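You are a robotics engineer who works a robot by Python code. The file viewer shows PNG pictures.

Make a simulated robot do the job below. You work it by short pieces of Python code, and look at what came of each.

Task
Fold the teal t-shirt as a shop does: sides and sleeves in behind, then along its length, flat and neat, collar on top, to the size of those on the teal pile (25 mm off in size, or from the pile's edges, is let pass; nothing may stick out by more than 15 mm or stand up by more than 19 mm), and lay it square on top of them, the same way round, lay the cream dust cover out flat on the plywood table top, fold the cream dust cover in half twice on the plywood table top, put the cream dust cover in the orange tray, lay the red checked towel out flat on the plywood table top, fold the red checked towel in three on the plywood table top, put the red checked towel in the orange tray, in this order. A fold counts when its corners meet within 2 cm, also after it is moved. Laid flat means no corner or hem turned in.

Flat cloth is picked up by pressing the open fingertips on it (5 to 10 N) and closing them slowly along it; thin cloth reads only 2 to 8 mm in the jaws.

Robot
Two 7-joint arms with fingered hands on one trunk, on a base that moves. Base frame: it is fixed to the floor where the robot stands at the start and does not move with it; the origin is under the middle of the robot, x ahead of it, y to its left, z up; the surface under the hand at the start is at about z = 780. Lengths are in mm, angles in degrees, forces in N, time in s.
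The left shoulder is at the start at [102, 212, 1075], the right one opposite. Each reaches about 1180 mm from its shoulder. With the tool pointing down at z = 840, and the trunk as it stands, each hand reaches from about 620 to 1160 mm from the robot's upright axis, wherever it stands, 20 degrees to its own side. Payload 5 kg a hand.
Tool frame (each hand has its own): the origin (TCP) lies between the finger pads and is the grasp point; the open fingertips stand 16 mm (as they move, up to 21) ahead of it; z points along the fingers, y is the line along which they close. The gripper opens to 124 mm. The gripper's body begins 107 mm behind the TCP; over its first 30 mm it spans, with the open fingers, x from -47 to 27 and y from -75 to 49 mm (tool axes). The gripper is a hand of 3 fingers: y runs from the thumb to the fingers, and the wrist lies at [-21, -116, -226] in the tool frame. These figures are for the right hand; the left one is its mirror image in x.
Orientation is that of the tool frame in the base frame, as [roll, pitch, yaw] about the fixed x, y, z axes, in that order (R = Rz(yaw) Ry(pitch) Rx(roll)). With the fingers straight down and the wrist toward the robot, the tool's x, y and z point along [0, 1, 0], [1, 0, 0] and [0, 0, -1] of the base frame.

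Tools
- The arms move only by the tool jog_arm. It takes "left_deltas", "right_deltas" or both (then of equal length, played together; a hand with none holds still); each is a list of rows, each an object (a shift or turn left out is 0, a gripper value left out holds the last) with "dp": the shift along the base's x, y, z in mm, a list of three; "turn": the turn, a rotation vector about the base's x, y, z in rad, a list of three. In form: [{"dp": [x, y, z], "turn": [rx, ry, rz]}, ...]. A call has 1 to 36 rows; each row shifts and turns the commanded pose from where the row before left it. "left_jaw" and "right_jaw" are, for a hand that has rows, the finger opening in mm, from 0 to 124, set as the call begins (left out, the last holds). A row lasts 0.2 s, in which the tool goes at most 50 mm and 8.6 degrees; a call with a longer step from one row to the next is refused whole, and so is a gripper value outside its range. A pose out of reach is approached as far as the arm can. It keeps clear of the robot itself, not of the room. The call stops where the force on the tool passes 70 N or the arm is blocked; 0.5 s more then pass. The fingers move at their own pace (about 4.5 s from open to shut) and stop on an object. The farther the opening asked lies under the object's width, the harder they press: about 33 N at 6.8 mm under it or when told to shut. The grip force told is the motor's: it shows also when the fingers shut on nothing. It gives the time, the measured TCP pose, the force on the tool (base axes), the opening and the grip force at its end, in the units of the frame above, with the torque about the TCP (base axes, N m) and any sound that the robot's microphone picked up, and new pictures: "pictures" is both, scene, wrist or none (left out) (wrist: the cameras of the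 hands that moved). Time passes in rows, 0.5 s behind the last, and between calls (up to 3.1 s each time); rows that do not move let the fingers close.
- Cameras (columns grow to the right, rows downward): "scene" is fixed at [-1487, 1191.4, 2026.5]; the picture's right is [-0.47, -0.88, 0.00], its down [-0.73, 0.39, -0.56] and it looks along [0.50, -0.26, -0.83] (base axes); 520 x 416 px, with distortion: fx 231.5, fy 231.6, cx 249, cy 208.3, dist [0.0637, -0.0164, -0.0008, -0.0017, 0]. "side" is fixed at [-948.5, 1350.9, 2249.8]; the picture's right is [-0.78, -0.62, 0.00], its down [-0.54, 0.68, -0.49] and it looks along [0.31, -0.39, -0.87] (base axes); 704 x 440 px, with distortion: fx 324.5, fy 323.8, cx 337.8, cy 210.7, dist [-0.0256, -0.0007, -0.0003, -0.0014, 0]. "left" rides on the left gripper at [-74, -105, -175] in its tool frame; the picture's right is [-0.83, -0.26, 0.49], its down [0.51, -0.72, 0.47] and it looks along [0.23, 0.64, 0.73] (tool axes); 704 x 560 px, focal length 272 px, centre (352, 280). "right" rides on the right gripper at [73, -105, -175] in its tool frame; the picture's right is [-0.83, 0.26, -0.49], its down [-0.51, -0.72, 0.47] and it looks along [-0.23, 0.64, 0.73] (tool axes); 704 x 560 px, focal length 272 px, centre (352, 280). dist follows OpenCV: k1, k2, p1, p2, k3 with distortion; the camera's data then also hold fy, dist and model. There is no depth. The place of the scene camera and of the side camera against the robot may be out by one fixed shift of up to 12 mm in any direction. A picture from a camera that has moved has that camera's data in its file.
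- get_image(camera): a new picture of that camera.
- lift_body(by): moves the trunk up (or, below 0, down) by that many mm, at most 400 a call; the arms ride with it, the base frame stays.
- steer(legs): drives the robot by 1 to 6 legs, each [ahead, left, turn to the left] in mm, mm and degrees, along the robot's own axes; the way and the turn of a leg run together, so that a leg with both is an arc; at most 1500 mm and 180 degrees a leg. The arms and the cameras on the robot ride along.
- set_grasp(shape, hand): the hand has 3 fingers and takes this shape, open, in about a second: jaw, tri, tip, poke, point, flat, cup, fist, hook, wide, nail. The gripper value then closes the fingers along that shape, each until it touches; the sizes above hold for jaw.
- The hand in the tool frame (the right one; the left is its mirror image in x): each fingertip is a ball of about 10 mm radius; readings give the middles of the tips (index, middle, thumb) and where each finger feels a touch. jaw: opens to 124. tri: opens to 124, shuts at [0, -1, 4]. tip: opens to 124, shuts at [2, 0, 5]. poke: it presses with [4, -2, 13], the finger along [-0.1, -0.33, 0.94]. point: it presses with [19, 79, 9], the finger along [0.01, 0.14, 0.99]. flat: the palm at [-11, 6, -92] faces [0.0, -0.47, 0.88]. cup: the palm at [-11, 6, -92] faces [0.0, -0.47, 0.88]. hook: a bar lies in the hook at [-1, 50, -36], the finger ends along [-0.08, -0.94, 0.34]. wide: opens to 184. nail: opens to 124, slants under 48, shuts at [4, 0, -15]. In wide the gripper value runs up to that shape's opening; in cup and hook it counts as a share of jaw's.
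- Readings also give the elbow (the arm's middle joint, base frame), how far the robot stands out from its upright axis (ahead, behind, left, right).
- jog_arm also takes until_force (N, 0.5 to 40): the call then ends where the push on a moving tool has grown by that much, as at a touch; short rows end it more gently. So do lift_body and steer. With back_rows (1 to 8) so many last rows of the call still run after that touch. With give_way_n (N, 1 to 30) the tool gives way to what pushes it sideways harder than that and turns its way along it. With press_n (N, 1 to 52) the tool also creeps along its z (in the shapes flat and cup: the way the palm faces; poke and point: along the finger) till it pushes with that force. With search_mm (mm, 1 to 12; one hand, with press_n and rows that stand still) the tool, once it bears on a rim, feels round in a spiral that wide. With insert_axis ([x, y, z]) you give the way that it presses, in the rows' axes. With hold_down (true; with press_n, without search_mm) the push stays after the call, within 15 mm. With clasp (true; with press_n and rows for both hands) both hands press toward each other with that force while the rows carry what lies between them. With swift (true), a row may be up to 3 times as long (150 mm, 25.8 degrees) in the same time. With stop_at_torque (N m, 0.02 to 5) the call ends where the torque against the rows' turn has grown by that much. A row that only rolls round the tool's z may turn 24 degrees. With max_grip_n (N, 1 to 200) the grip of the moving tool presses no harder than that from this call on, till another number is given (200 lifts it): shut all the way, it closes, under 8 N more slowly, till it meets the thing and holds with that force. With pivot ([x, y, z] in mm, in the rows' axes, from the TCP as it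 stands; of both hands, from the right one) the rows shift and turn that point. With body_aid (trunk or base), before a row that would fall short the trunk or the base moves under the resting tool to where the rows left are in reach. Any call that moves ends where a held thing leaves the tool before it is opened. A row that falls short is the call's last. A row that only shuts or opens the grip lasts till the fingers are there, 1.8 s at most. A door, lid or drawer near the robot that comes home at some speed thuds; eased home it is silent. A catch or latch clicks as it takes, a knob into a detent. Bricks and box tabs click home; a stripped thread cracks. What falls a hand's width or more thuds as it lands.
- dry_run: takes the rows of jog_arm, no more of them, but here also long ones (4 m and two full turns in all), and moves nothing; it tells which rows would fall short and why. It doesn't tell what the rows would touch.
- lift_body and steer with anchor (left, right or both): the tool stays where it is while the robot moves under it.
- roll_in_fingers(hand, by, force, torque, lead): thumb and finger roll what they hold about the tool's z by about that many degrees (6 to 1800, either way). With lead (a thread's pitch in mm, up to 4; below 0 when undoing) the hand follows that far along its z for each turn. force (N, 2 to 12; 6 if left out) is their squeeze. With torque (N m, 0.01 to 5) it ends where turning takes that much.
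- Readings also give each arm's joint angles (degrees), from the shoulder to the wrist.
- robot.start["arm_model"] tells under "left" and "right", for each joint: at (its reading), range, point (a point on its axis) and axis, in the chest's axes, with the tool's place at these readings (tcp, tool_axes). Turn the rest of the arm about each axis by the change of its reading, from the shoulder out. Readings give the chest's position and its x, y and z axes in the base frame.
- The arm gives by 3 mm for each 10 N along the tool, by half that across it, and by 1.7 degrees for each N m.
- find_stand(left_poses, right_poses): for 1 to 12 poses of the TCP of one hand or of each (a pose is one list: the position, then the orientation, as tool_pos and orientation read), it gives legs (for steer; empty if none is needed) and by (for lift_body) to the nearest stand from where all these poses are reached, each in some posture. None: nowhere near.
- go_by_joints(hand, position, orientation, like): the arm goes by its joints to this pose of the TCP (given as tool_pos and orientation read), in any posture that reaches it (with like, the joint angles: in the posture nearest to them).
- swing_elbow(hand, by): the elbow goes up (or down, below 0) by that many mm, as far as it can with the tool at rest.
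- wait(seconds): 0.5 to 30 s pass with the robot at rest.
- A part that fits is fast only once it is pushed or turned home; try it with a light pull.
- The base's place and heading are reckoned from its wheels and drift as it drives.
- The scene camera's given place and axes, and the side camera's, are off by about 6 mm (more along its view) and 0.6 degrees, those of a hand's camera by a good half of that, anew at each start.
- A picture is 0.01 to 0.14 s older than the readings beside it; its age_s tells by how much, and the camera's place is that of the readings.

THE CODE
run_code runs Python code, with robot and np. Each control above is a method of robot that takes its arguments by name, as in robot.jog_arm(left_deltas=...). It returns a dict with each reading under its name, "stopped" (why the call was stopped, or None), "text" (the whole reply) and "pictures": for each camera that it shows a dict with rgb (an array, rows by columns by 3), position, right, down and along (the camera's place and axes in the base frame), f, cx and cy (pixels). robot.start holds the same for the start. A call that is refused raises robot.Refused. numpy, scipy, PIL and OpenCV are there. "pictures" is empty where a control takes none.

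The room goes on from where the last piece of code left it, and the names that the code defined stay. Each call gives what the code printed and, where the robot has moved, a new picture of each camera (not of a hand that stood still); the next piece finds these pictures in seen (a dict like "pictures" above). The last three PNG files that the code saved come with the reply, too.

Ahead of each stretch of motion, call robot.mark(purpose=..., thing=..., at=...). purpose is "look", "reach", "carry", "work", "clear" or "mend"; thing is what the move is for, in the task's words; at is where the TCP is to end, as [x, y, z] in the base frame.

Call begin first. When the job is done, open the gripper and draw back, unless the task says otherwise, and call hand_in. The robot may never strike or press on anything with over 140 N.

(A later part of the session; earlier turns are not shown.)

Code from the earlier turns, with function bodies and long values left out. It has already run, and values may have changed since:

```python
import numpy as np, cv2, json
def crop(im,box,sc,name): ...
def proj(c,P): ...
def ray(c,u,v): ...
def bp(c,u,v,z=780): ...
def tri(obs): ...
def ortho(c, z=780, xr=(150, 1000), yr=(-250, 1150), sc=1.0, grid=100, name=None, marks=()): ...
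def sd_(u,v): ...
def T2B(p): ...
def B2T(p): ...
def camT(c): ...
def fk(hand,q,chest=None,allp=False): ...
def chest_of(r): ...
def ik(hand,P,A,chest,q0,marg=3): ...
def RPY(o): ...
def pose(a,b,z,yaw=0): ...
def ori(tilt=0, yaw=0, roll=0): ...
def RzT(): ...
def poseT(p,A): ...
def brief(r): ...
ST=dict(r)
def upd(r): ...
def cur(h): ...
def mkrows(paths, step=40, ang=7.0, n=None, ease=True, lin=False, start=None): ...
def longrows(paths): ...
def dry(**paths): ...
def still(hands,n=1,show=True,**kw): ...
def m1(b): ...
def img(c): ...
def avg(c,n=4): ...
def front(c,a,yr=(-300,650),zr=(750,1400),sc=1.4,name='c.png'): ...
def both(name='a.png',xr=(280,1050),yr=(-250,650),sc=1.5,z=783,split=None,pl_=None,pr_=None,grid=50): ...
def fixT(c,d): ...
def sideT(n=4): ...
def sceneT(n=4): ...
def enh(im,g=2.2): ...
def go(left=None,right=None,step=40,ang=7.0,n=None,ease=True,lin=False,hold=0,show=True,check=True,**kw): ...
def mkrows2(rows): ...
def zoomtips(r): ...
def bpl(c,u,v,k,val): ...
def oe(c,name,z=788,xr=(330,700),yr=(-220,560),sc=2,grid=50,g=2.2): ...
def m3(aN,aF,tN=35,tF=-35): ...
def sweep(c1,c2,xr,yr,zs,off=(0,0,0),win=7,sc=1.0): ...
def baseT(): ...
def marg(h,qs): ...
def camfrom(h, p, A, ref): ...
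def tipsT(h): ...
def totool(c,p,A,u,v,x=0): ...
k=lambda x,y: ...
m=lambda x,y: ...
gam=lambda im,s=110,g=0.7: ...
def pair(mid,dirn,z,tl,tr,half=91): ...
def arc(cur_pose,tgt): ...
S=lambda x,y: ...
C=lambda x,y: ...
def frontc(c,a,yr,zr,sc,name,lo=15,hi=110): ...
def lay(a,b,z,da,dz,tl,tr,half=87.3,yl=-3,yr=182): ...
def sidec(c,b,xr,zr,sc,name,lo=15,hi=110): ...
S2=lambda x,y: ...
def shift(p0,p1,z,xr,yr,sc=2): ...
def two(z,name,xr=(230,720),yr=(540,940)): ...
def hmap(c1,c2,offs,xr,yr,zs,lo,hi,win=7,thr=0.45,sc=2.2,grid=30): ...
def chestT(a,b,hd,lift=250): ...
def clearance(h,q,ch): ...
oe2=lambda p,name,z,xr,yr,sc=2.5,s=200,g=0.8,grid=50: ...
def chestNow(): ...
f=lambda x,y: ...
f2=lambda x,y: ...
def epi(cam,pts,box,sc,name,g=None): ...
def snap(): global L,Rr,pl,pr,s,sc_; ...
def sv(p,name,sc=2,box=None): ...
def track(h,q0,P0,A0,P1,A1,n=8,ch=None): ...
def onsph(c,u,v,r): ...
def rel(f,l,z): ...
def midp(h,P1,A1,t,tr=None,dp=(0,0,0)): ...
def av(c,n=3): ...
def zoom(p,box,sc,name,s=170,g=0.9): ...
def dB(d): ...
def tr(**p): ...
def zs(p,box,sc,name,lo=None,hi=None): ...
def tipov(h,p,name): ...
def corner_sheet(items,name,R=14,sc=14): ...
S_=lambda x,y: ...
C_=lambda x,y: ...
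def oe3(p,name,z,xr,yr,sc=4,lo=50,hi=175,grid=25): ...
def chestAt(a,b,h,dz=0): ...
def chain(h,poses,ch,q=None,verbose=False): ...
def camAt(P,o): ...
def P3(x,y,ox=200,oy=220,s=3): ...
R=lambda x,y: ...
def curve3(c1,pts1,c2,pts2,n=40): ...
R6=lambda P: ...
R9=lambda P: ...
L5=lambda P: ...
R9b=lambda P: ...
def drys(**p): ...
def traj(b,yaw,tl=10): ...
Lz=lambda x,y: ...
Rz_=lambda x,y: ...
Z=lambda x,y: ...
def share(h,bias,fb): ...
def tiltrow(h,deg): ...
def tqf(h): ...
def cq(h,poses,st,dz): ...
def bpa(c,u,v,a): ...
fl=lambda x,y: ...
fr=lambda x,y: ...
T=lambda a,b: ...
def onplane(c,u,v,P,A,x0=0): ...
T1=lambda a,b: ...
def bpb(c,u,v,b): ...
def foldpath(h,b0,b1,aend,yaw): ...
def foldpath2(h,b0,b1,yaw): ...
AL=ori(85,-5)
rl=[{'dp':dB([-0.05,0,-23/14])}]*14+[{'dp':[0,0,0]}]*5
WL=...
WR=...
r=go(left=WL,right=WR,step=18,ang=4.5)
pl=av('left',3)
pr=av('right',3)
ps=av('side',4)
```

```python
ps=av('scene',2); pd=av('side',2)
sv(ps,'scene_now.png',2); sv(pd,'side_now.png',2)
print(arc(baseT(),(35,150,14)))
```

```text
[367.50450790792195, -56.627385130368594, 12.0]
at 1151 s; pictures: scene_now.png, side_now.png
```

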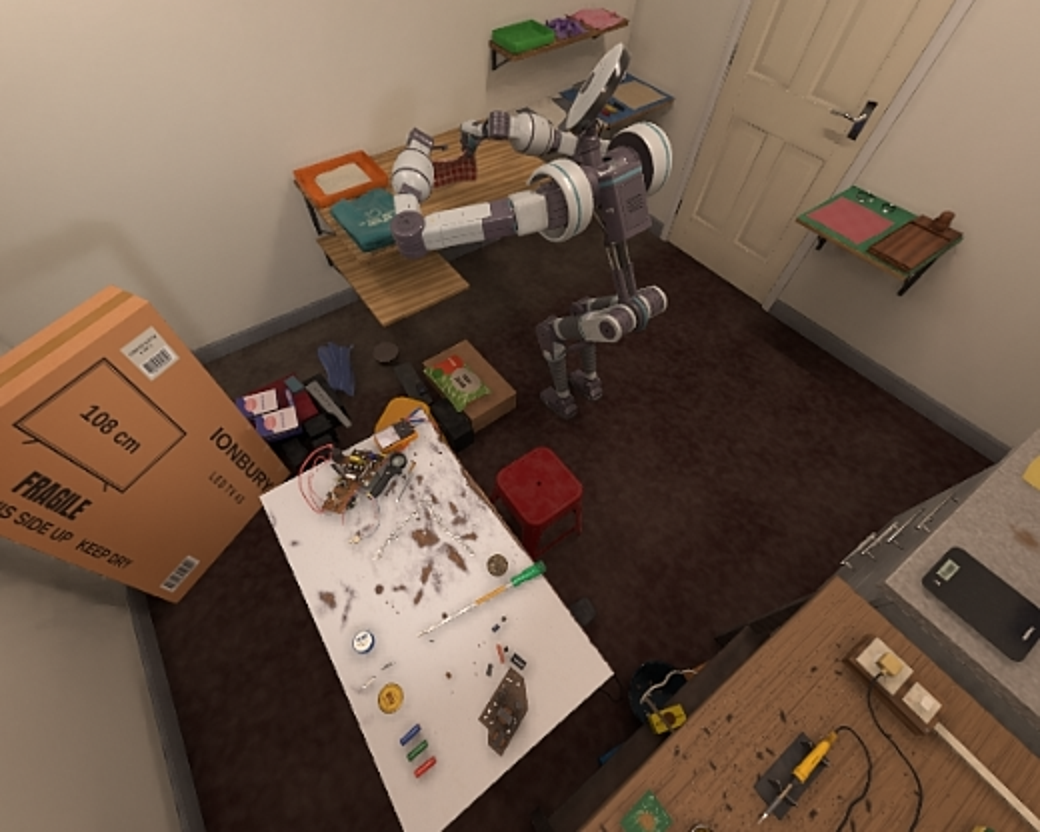

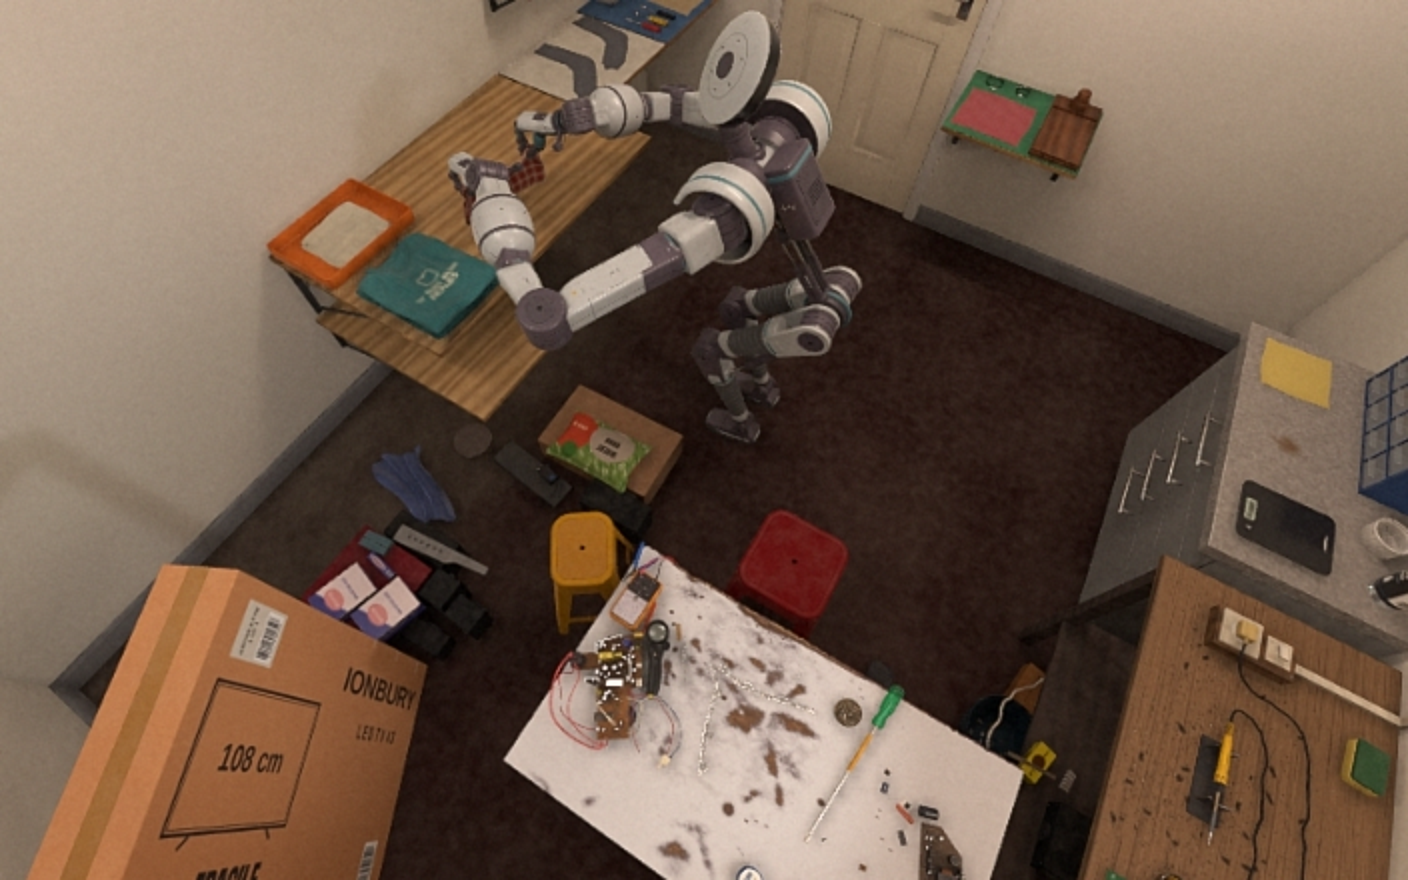

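```python
zs(pd,(250,170,420,270),7,'feet_side.png',5,150)
zs(ps,(200,160,330,230),9,'feet_scene.png',5,150)
oe3(pd,'floor_side.png',20,(-600,400),(-100,800),1,5,140,100)
```

```text
at 1151 s; pictures: feet_side.png, feet_scene.png, floor_side.png
```

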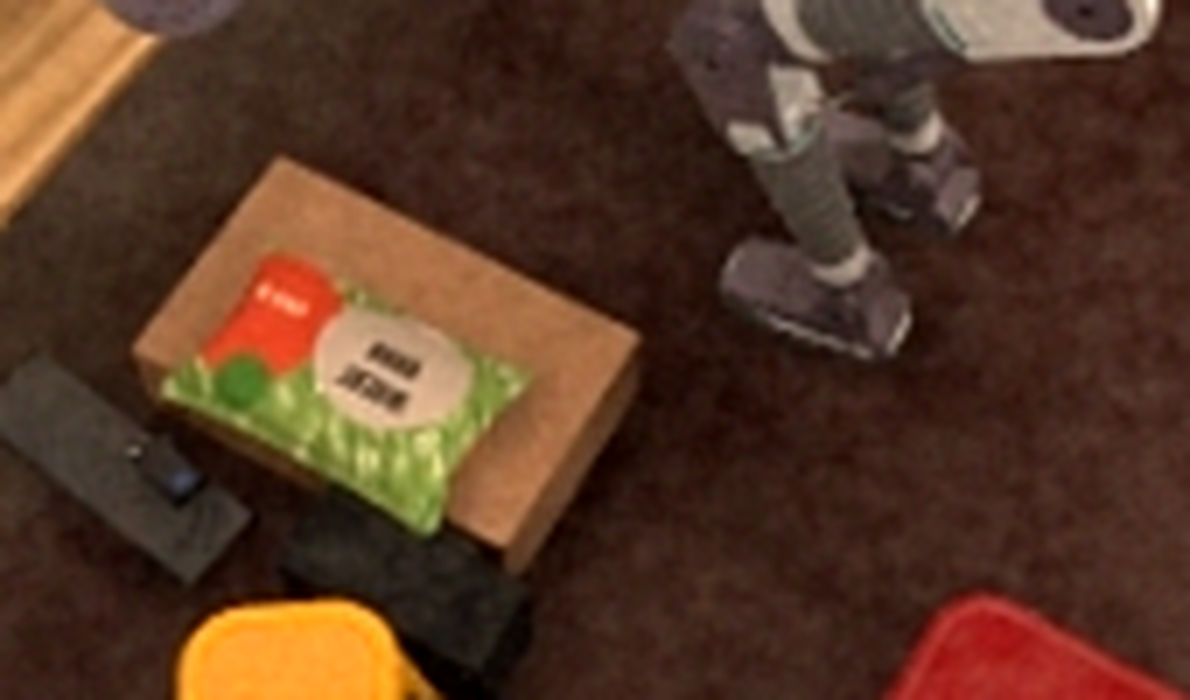

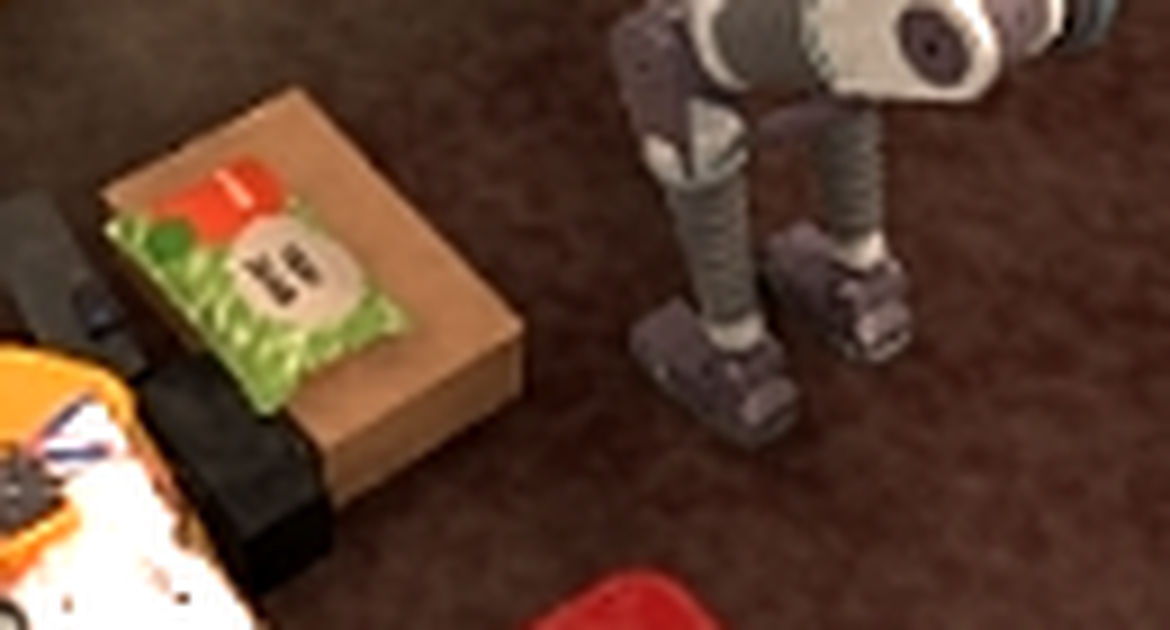

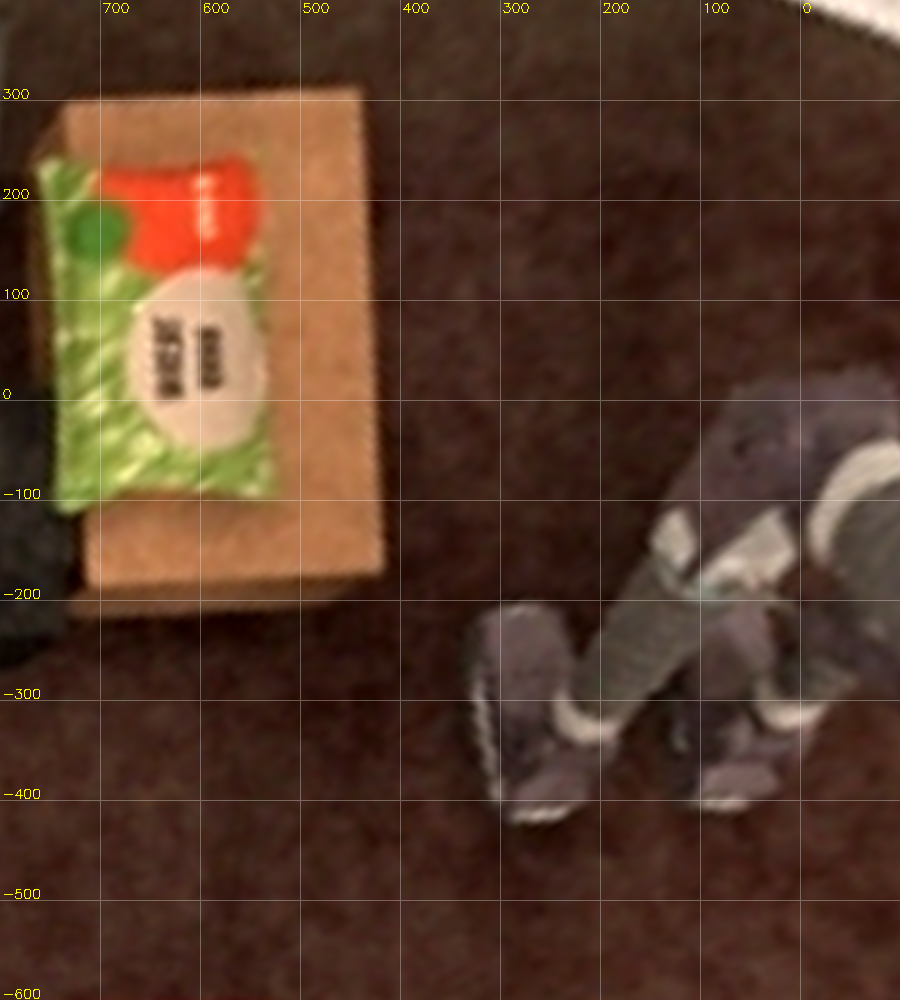

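```python
pl=av('left',3); pr=av('right',3)
sv(pl,'l_now.png',1.5); sv(pr,'r_now.png',1.5)
oe3(pl,'tray_from_l.png',837,(300,1060),(400,950),1.4,20,200,50)
```

```text
at 1151 s; pictures: l_now.png, r_now.png, tray_from_l.png
```

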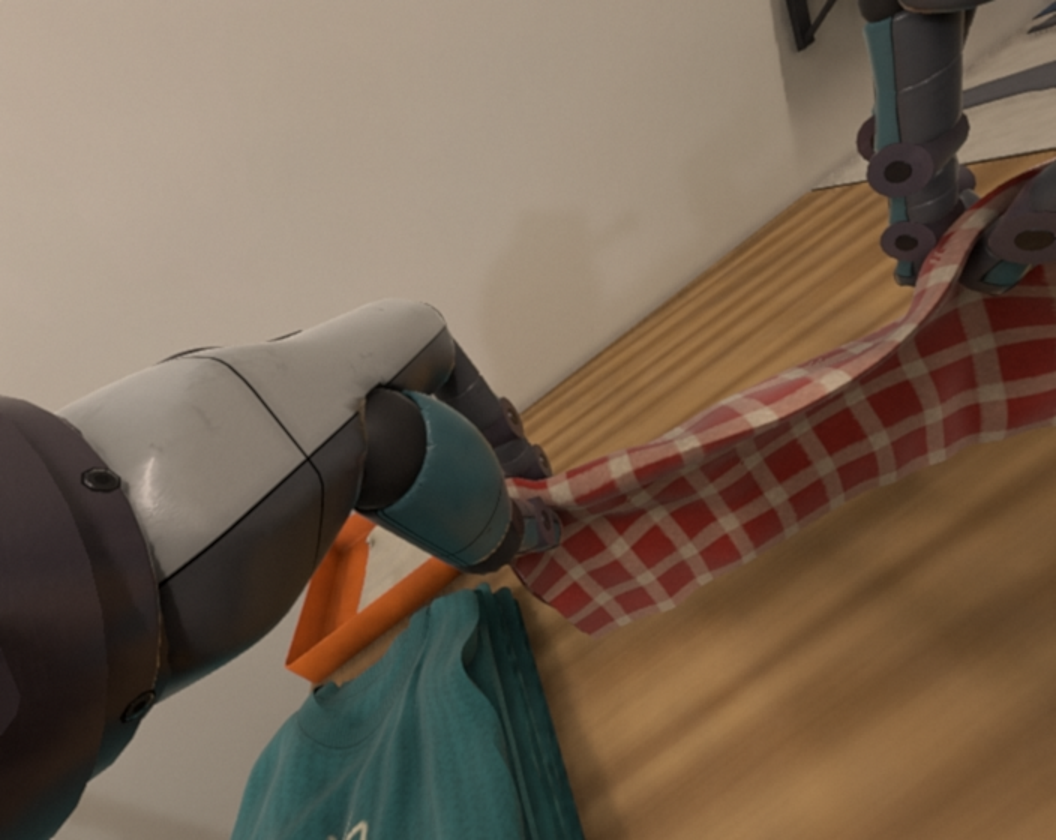

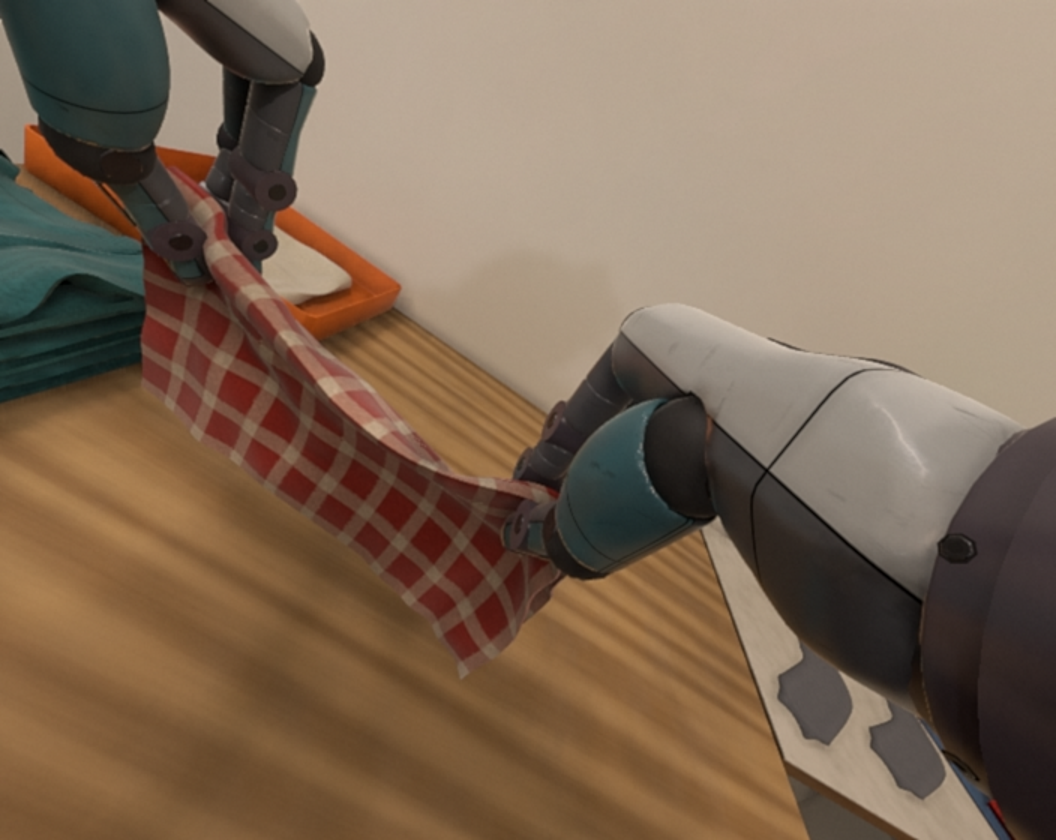

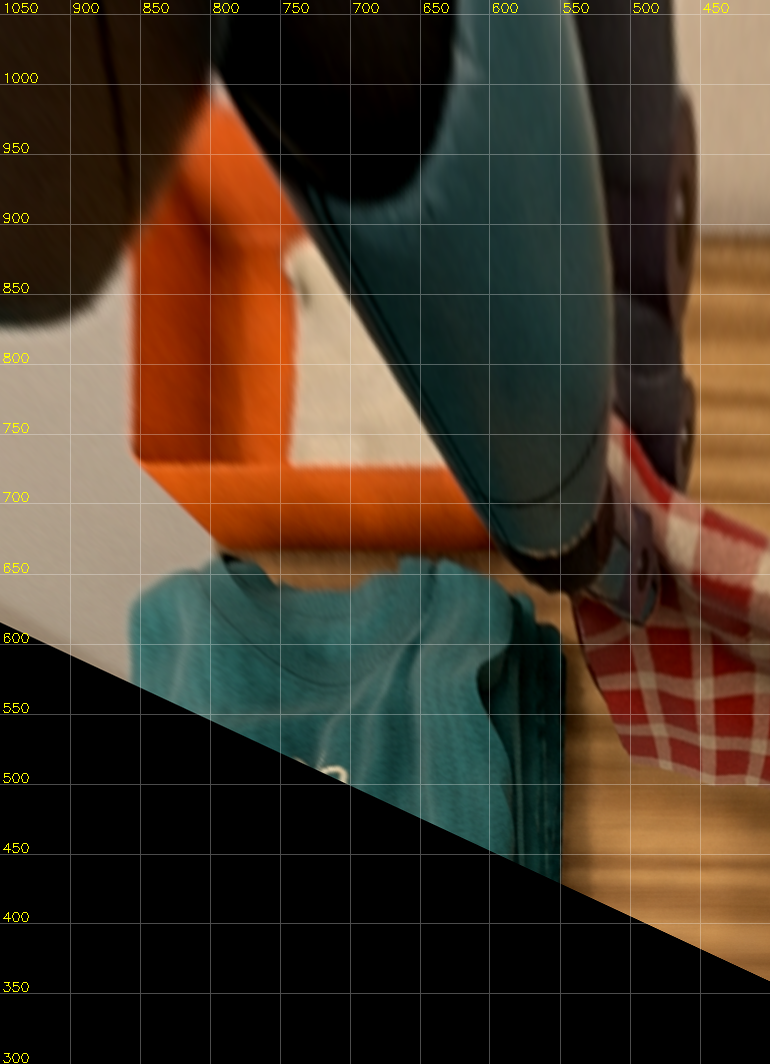

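```python
robot.mark(purpose='carry',thing='red checked towel',at=list(map(float,T2B(np.array([835,795,822.])))))
r=upd(robot.lift_body(by=100)); brief(r)
if not r['stopped']:
    leg=arc(baseT(),(27,138,14)); print(leg)
    r=upd(robot.steer(legs=[leg])); brief(r); print(baseT())
    print(r['text'][-600:])
```

```text
stopped: None | t 1152.4
left T [ 501.3  469.9 1073.3] ori [158.3, -0.2, 82.2] F [0.6, 0.8, 0.3] open 0.0 grip 33.1 q [79.4, 53.1, -37.4, 105.4, 50.7, -59.4, 23.3] elb [ -28.  749. 1069.]
right T [ 454.5  254.  1072.7] ori [158.5, -0.1, 100.5] F [0.9, 0.5, -0.7] open 0.0 grip 33.2 q [75.1, 5.4, -38.3, 109.7, -1.1, -96.6, 37.4] elb [116. -63. 932.]
[357.8947319434483, -67.41692643104874, 12.0]
stopped: None | t 1155.4
left T [ 760.5  623.6 1073.9] ori [158.4, 0.3, 94.4] F [0.6, 0.8, 0.0] open 0.0 grip 33.6 q [79.5, 53.2, -37.4, 105.3, 51.2, -59.5, 23.4] elb [ 184.  786. 1069.]
right T [ 761.1  403.  1074. ] ori [158.4, -0.1, 112.6] F [1.0, 0.5, -0.9] open 0.0 grip 33.3 q [75.2, 5.5, -38.4, 109.8, -1.1, -96.7, 37.5] elb [498.  22. 933.]
(np.float64(7.3330314602140145), np.float64(141.14771216567243), 14.2)
on: [158.4, -0.1, 112.6]
right_ft_force: [1.0, 0.5, -0.9]
right_wrist_torque: [0.01, 0.02, 0.03]
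right_opening: 0.0
right_grasp_force: 33.3
right_shape: jaw
right_fingertips: [[9.2, 5.4, 5.7], [-14.6, 3.0, 4.0], [0.8, -13.6, 4.2]]
right_joint angles: [75.2, 5.5, -38.4, 109.8, -1.1, -96.7, 37.5]
right_elbow: [492.1, 76.8, 933.0]
trunk travel left (down, up): [-429.0, 134.0]
robot x, y, heading: [-8.2, 141.1, 20.5]
stands out: [890.0, 260.0, 680.0, 320.0]
chest position: [44.6, 159.7, 1243.9]
chest axes: [[0.8298, 0.3111, -0.4634], [-0.351, 0.9364, 0.0], [0.4339, 0.1626, 0.8862]]
stops so far: 1
at 1156 s; pictures: scene, right, left, side
```

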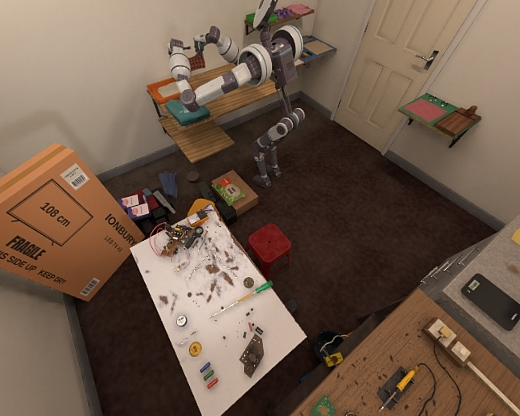

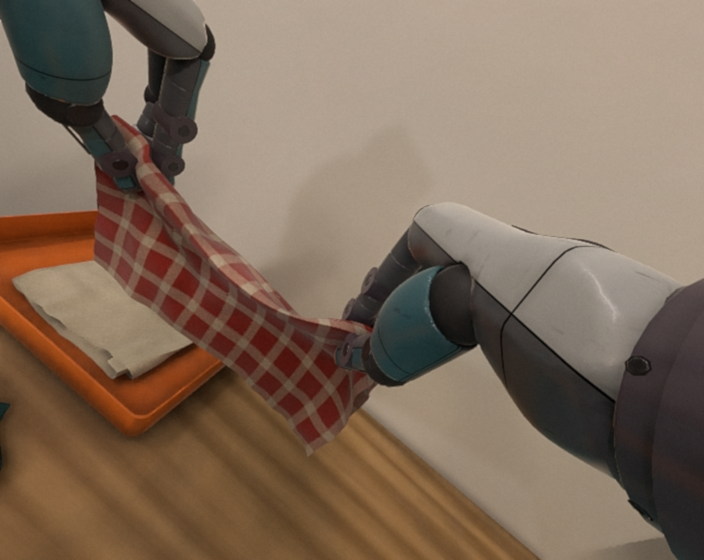

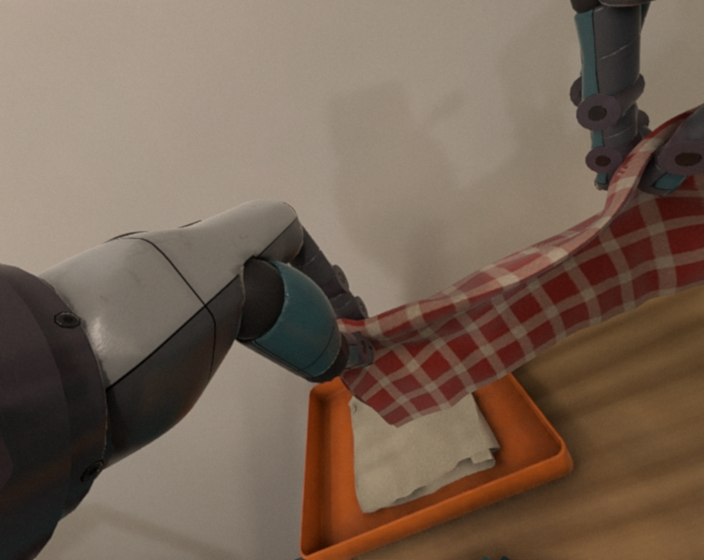

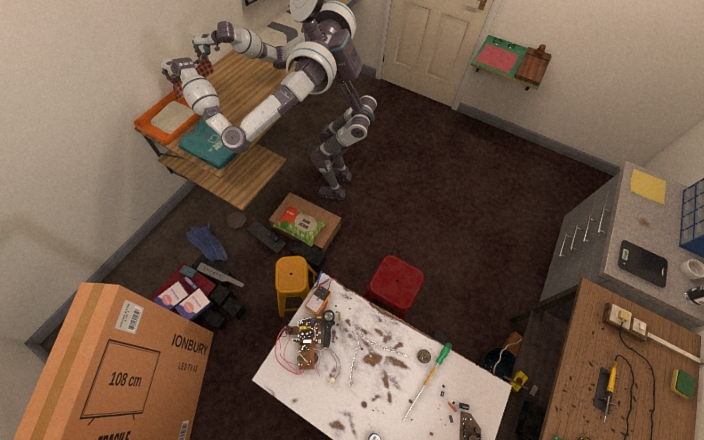

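```python
pl=av('left',3); pr=av('right',3)
oe3(pl,'tl.png',837,(660,1060),(460,920),2,20,200,25)
oe3(pr,'tr.png',837,(660,1060),(460,920),2,20,200,25)
oe3(pl,'tl_floor.png',795,(700,1040),(500,880),2.6,40,200,25)
```

```text
at 1156 s; pictures: tl.png, tr.png, tl_floor.png
```

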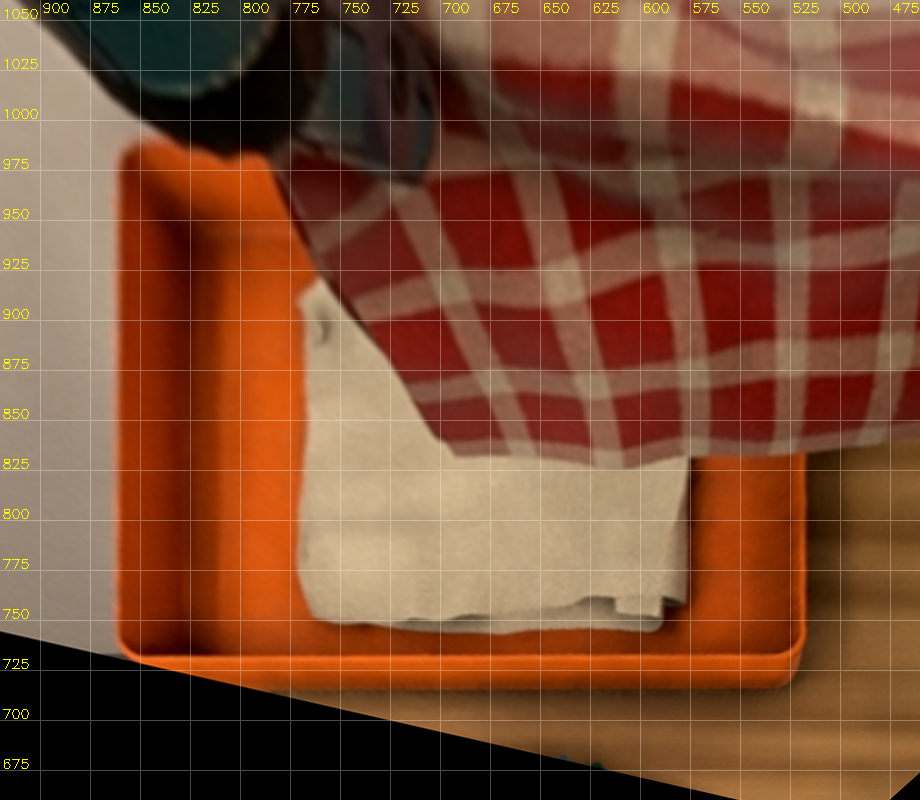

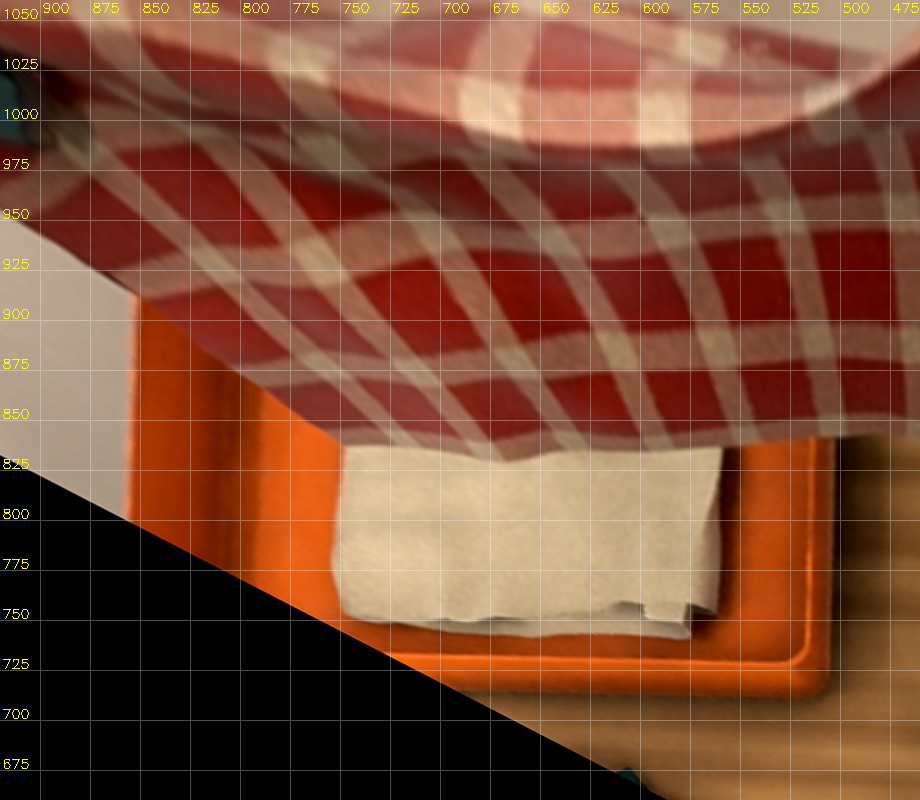

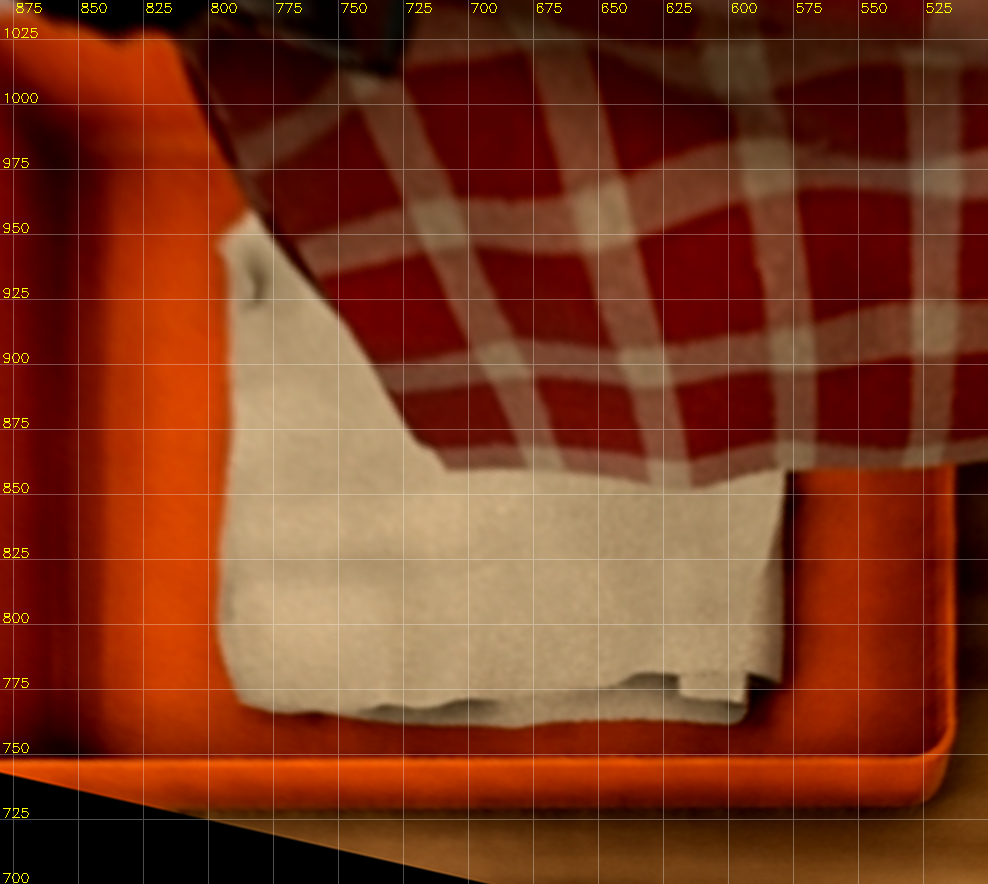

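```python
zs(pl,(320,280,620,460),4,'zl.png',20,200)
zs(pr,(60,100,400,480),3,'zr.png',20,200)
```

```text
at 1156 s; pictures: zl.png, zr.png
```

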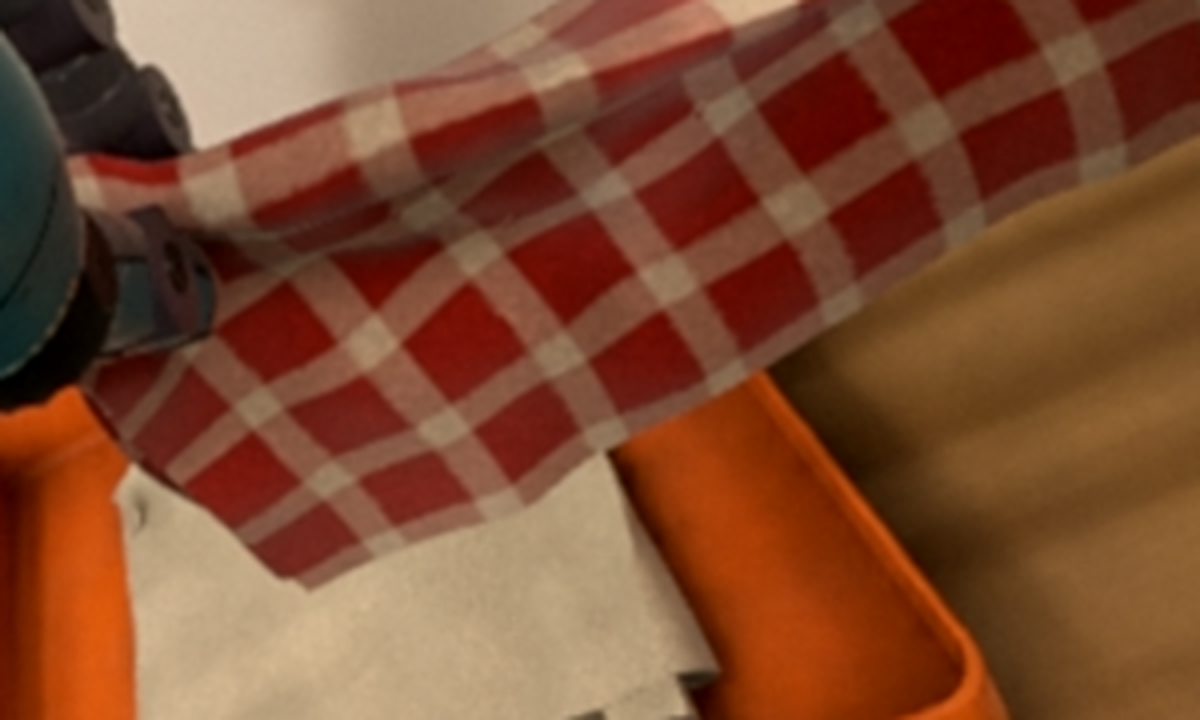

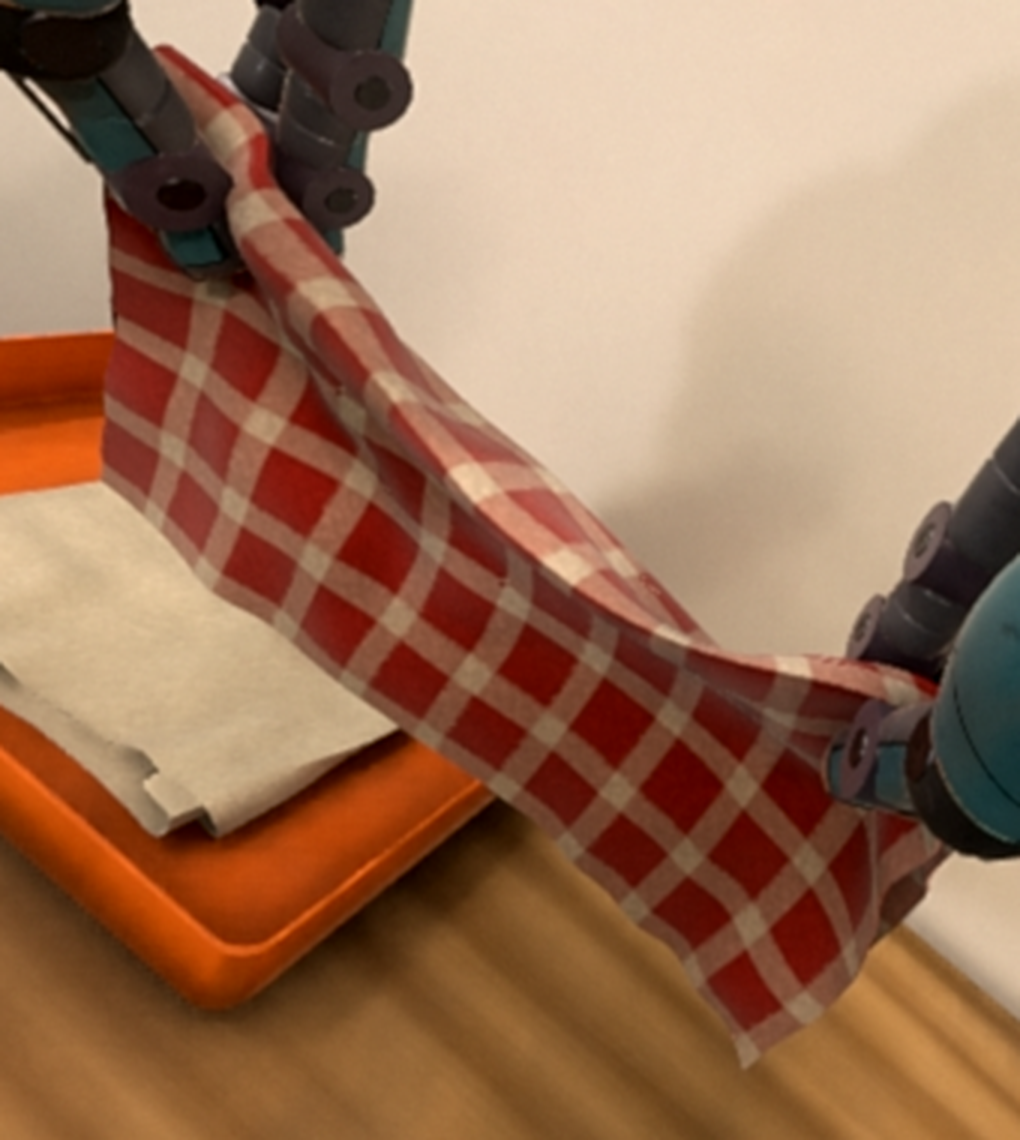

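```python
L=camT(pl); Rr=camT(pr)
def TT(l,r):
    P,e=tri([(L,320+l[0]/4-2.5,280+l[1]/4-.5),(Rr,60+r[0]/3-.5,100+r[1]/3-.5)]); return np.round(P,1),e
for l,r in [((305,588),(103,478)),((390,555),(158,530)),((508,512),(208,585)),((610,450),(283,635)),((728,390),(355,690)),((845,320),(425,745)),((968,245),(495,792)),((1105,180),(568,855))]:
    print(TT(l,r))
for a in (755,765,775): print(bpa(Rr,60+747/3-.5,100+1068/3-.5,a))
print(tipsT('left') if True else '')
```

```text
(array([764.6, 655.5, 942.3]), [array([0.1, 0.4]), array([ 0.5, -0.2])])
(array([767.1, 632.9, 935.8]), [array([0.1, 0.3]), array([ 0.4, -0.2])])
(array([757.5, 598.5, 945. ]), [array([0.4, 0.9]), array([ 0.9, -0.5])])
(array([761. , 570. , 944.5]), [array([0.4, 0.8]), array([ 0.8, -0.5])])
(array([761.5, 539.4, 945.1]), [array([0.4, 0.6]), array([ 0.6, -0.5])])
(array([762.4, 509.1, 946.6]), [array([1.1, 1.7]), array([ 1.4, -1.2])])
(array([760.8, 480. , 953.4]), [array([1.5, 2. ]), array([ 1.6, -1.6])])
(array([763.2, 448.5, 949.3]), [array([1.8, 2.2]), array([ 1.7, -1.8])])
[755.  358.  931.5]
[765. 354. 916.]
[775.  350.  900.4]
[[ 766.   614.6 1070.8]
 [ 760.1  640.8 1070.3]
 [ 749.3  624.3 1065.4]]
at 1156 s; pictures: none, as the robot has not moved
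```

```python
def tryit(yl,yr,t0=26,t1=20):
    Lw=[((900,780,1020),ori(24,yl)),((962,803,955),ori(t0,yl)),((962,803,925),ori(t0,yl)),((905,803,866),ori(23,yl)),((843,803,818),ori(t1,yl))]
    Rw=[((900,560,1020),ori(24,yr)),((962,583,955),ori(t0,yr)),((962,583,925),ori(t0,yr)),((905,583,866),ori(23,yr)),((843,583,818),ori(t1,yr))]
    print(yl,yr,drys(left=Lw,right=Rw))
    for h,W in (('left',Lw),('right',Rw)):
        print(h,cq(h,W,baseT(),0))
tryit(-2,18); tryit(0,12); tryit(0,22)
```

```text
-2 18 every row is in reach
left [([88, 42, -38, 66, 65, -46, -10], 0.0), ([91, 32, -37, 44, 73, -39, -29], 0.0), ([90, 31, -36, 42, 74, -37, -32], 0.0), ([81, 37, -37, 54, 72, -37, -25], 0.0), ([74, 43, -37, 63, 70, -36, -19], 0.0)]
right [([85, -6, -42, 71, -5, -71, 41], 0.0), ([87, -9, -43, 53, -8, -55, 45], 0.0), ([86, -9, -43, 52, -9, -53, 47], 0.0), ([79, -8, -45, 59, -11, -57, 48], 0.0), ([73, -8, -47, 66, -13, -62, 50], 0.0)]
0 12 every row is in reach
left [([88, 42, -39, 67, 62, -46, -6], 0.0), ([91, 33, -38, 46, 70, -37, -24], 0.0), ([89, 32, -38, 44, 71, -35, -27], 0.0), ([81, 38, -38, 55, 69, -35, -20], 0.0), ([74, 43, -38, 64, 67, -35, -14], 0.0)]
right [([86, -8, -43, 69, -10, -74, 47], 0.0), ([89, -11, -44, 51, -13, -59, 52], 0.0), ([87, -11, -45, 49, -14, -57, 54], 0.0), ([80, -10, -47, 57, -15, -61, 55], 0.0), ([74, -9, -49, 64, -17, -66, 56], 0.0)]
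0 22 every row is in reach
left [([88, 42, -39, 67, 62, -46, -6], 0.0), ([91, 33, -38, 46, 70, -37, -24], 0.0), ([89, 32, -38, 44, 71, -35, -27], 0.0), ([81, 38, -38, 55, 69, -35, -20], 0.0), ([74, 43, -38, 64, 67, -35, -14], 0.0)]
right [([85, -5, -41, 72, -1, -68, 38], 0.0), ([87, -8, -42, 54, -4, -53, 41], 0.0), ([86, -8, -43, 53, -5, -50, 42], 0.0), ([79, -7, -45, 60, -7, -55, 44], 0.0), ([73, -7, -47, 67, -9, -60, 46], 0.0)]
at 1156 s; pictures: scene, side
```

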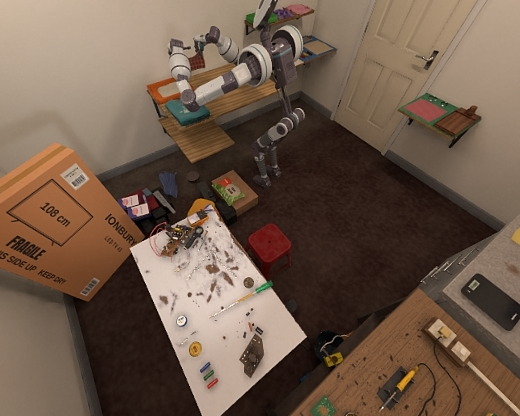

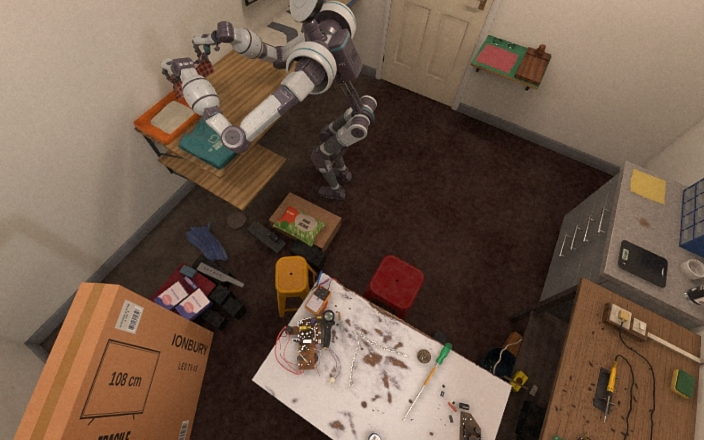

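```python
robot.mark(purpose='carry',thing='red checked towel',at=list(map(float,T2B(np.array([843,803,818.])))))
r=go(left=[((890,775,1035),ori(24,-2)),((950,802,990),ori(25,-2)),((960,803,942),ori(26,-2))],
     right=[((890,555,1035),ori(24,16)),((950,582,990),ori(25,16)),((960,583,942),ori(26,16))],step=28)
pl=av('left',3); pr=av('right',3); L=camT(pl); Rr=camT(pr)
sv(pl,'l_now.png',1.5); sv(pr,'r_now.png',1.5)
```

```text
stopped: None | t 1158.9
left T [959.5 803.  943.8] ori [154.0, 0.0, 94.2] F [0.5, 0.3, 0.4] open 0.0 grip 33.0 q [90.2, 32.0, -36.6, 44.3, 73.5, -37.9, -29.9] elb [ 339.  686. 1068.]
right T [959.2 583.1 942.9] ori [154.2, 0.1, 112.2] F [1.0, 1.0, -0.9] open 0.0 grip 32.9 q [99.6, -2.3, -73.9, 52.3, 10.4, -56.1, 67.3] elb [ 559.  117. 1097.]
at 1159 s; pictures: scene, right, left, side, l_now.png, r_now.png
```

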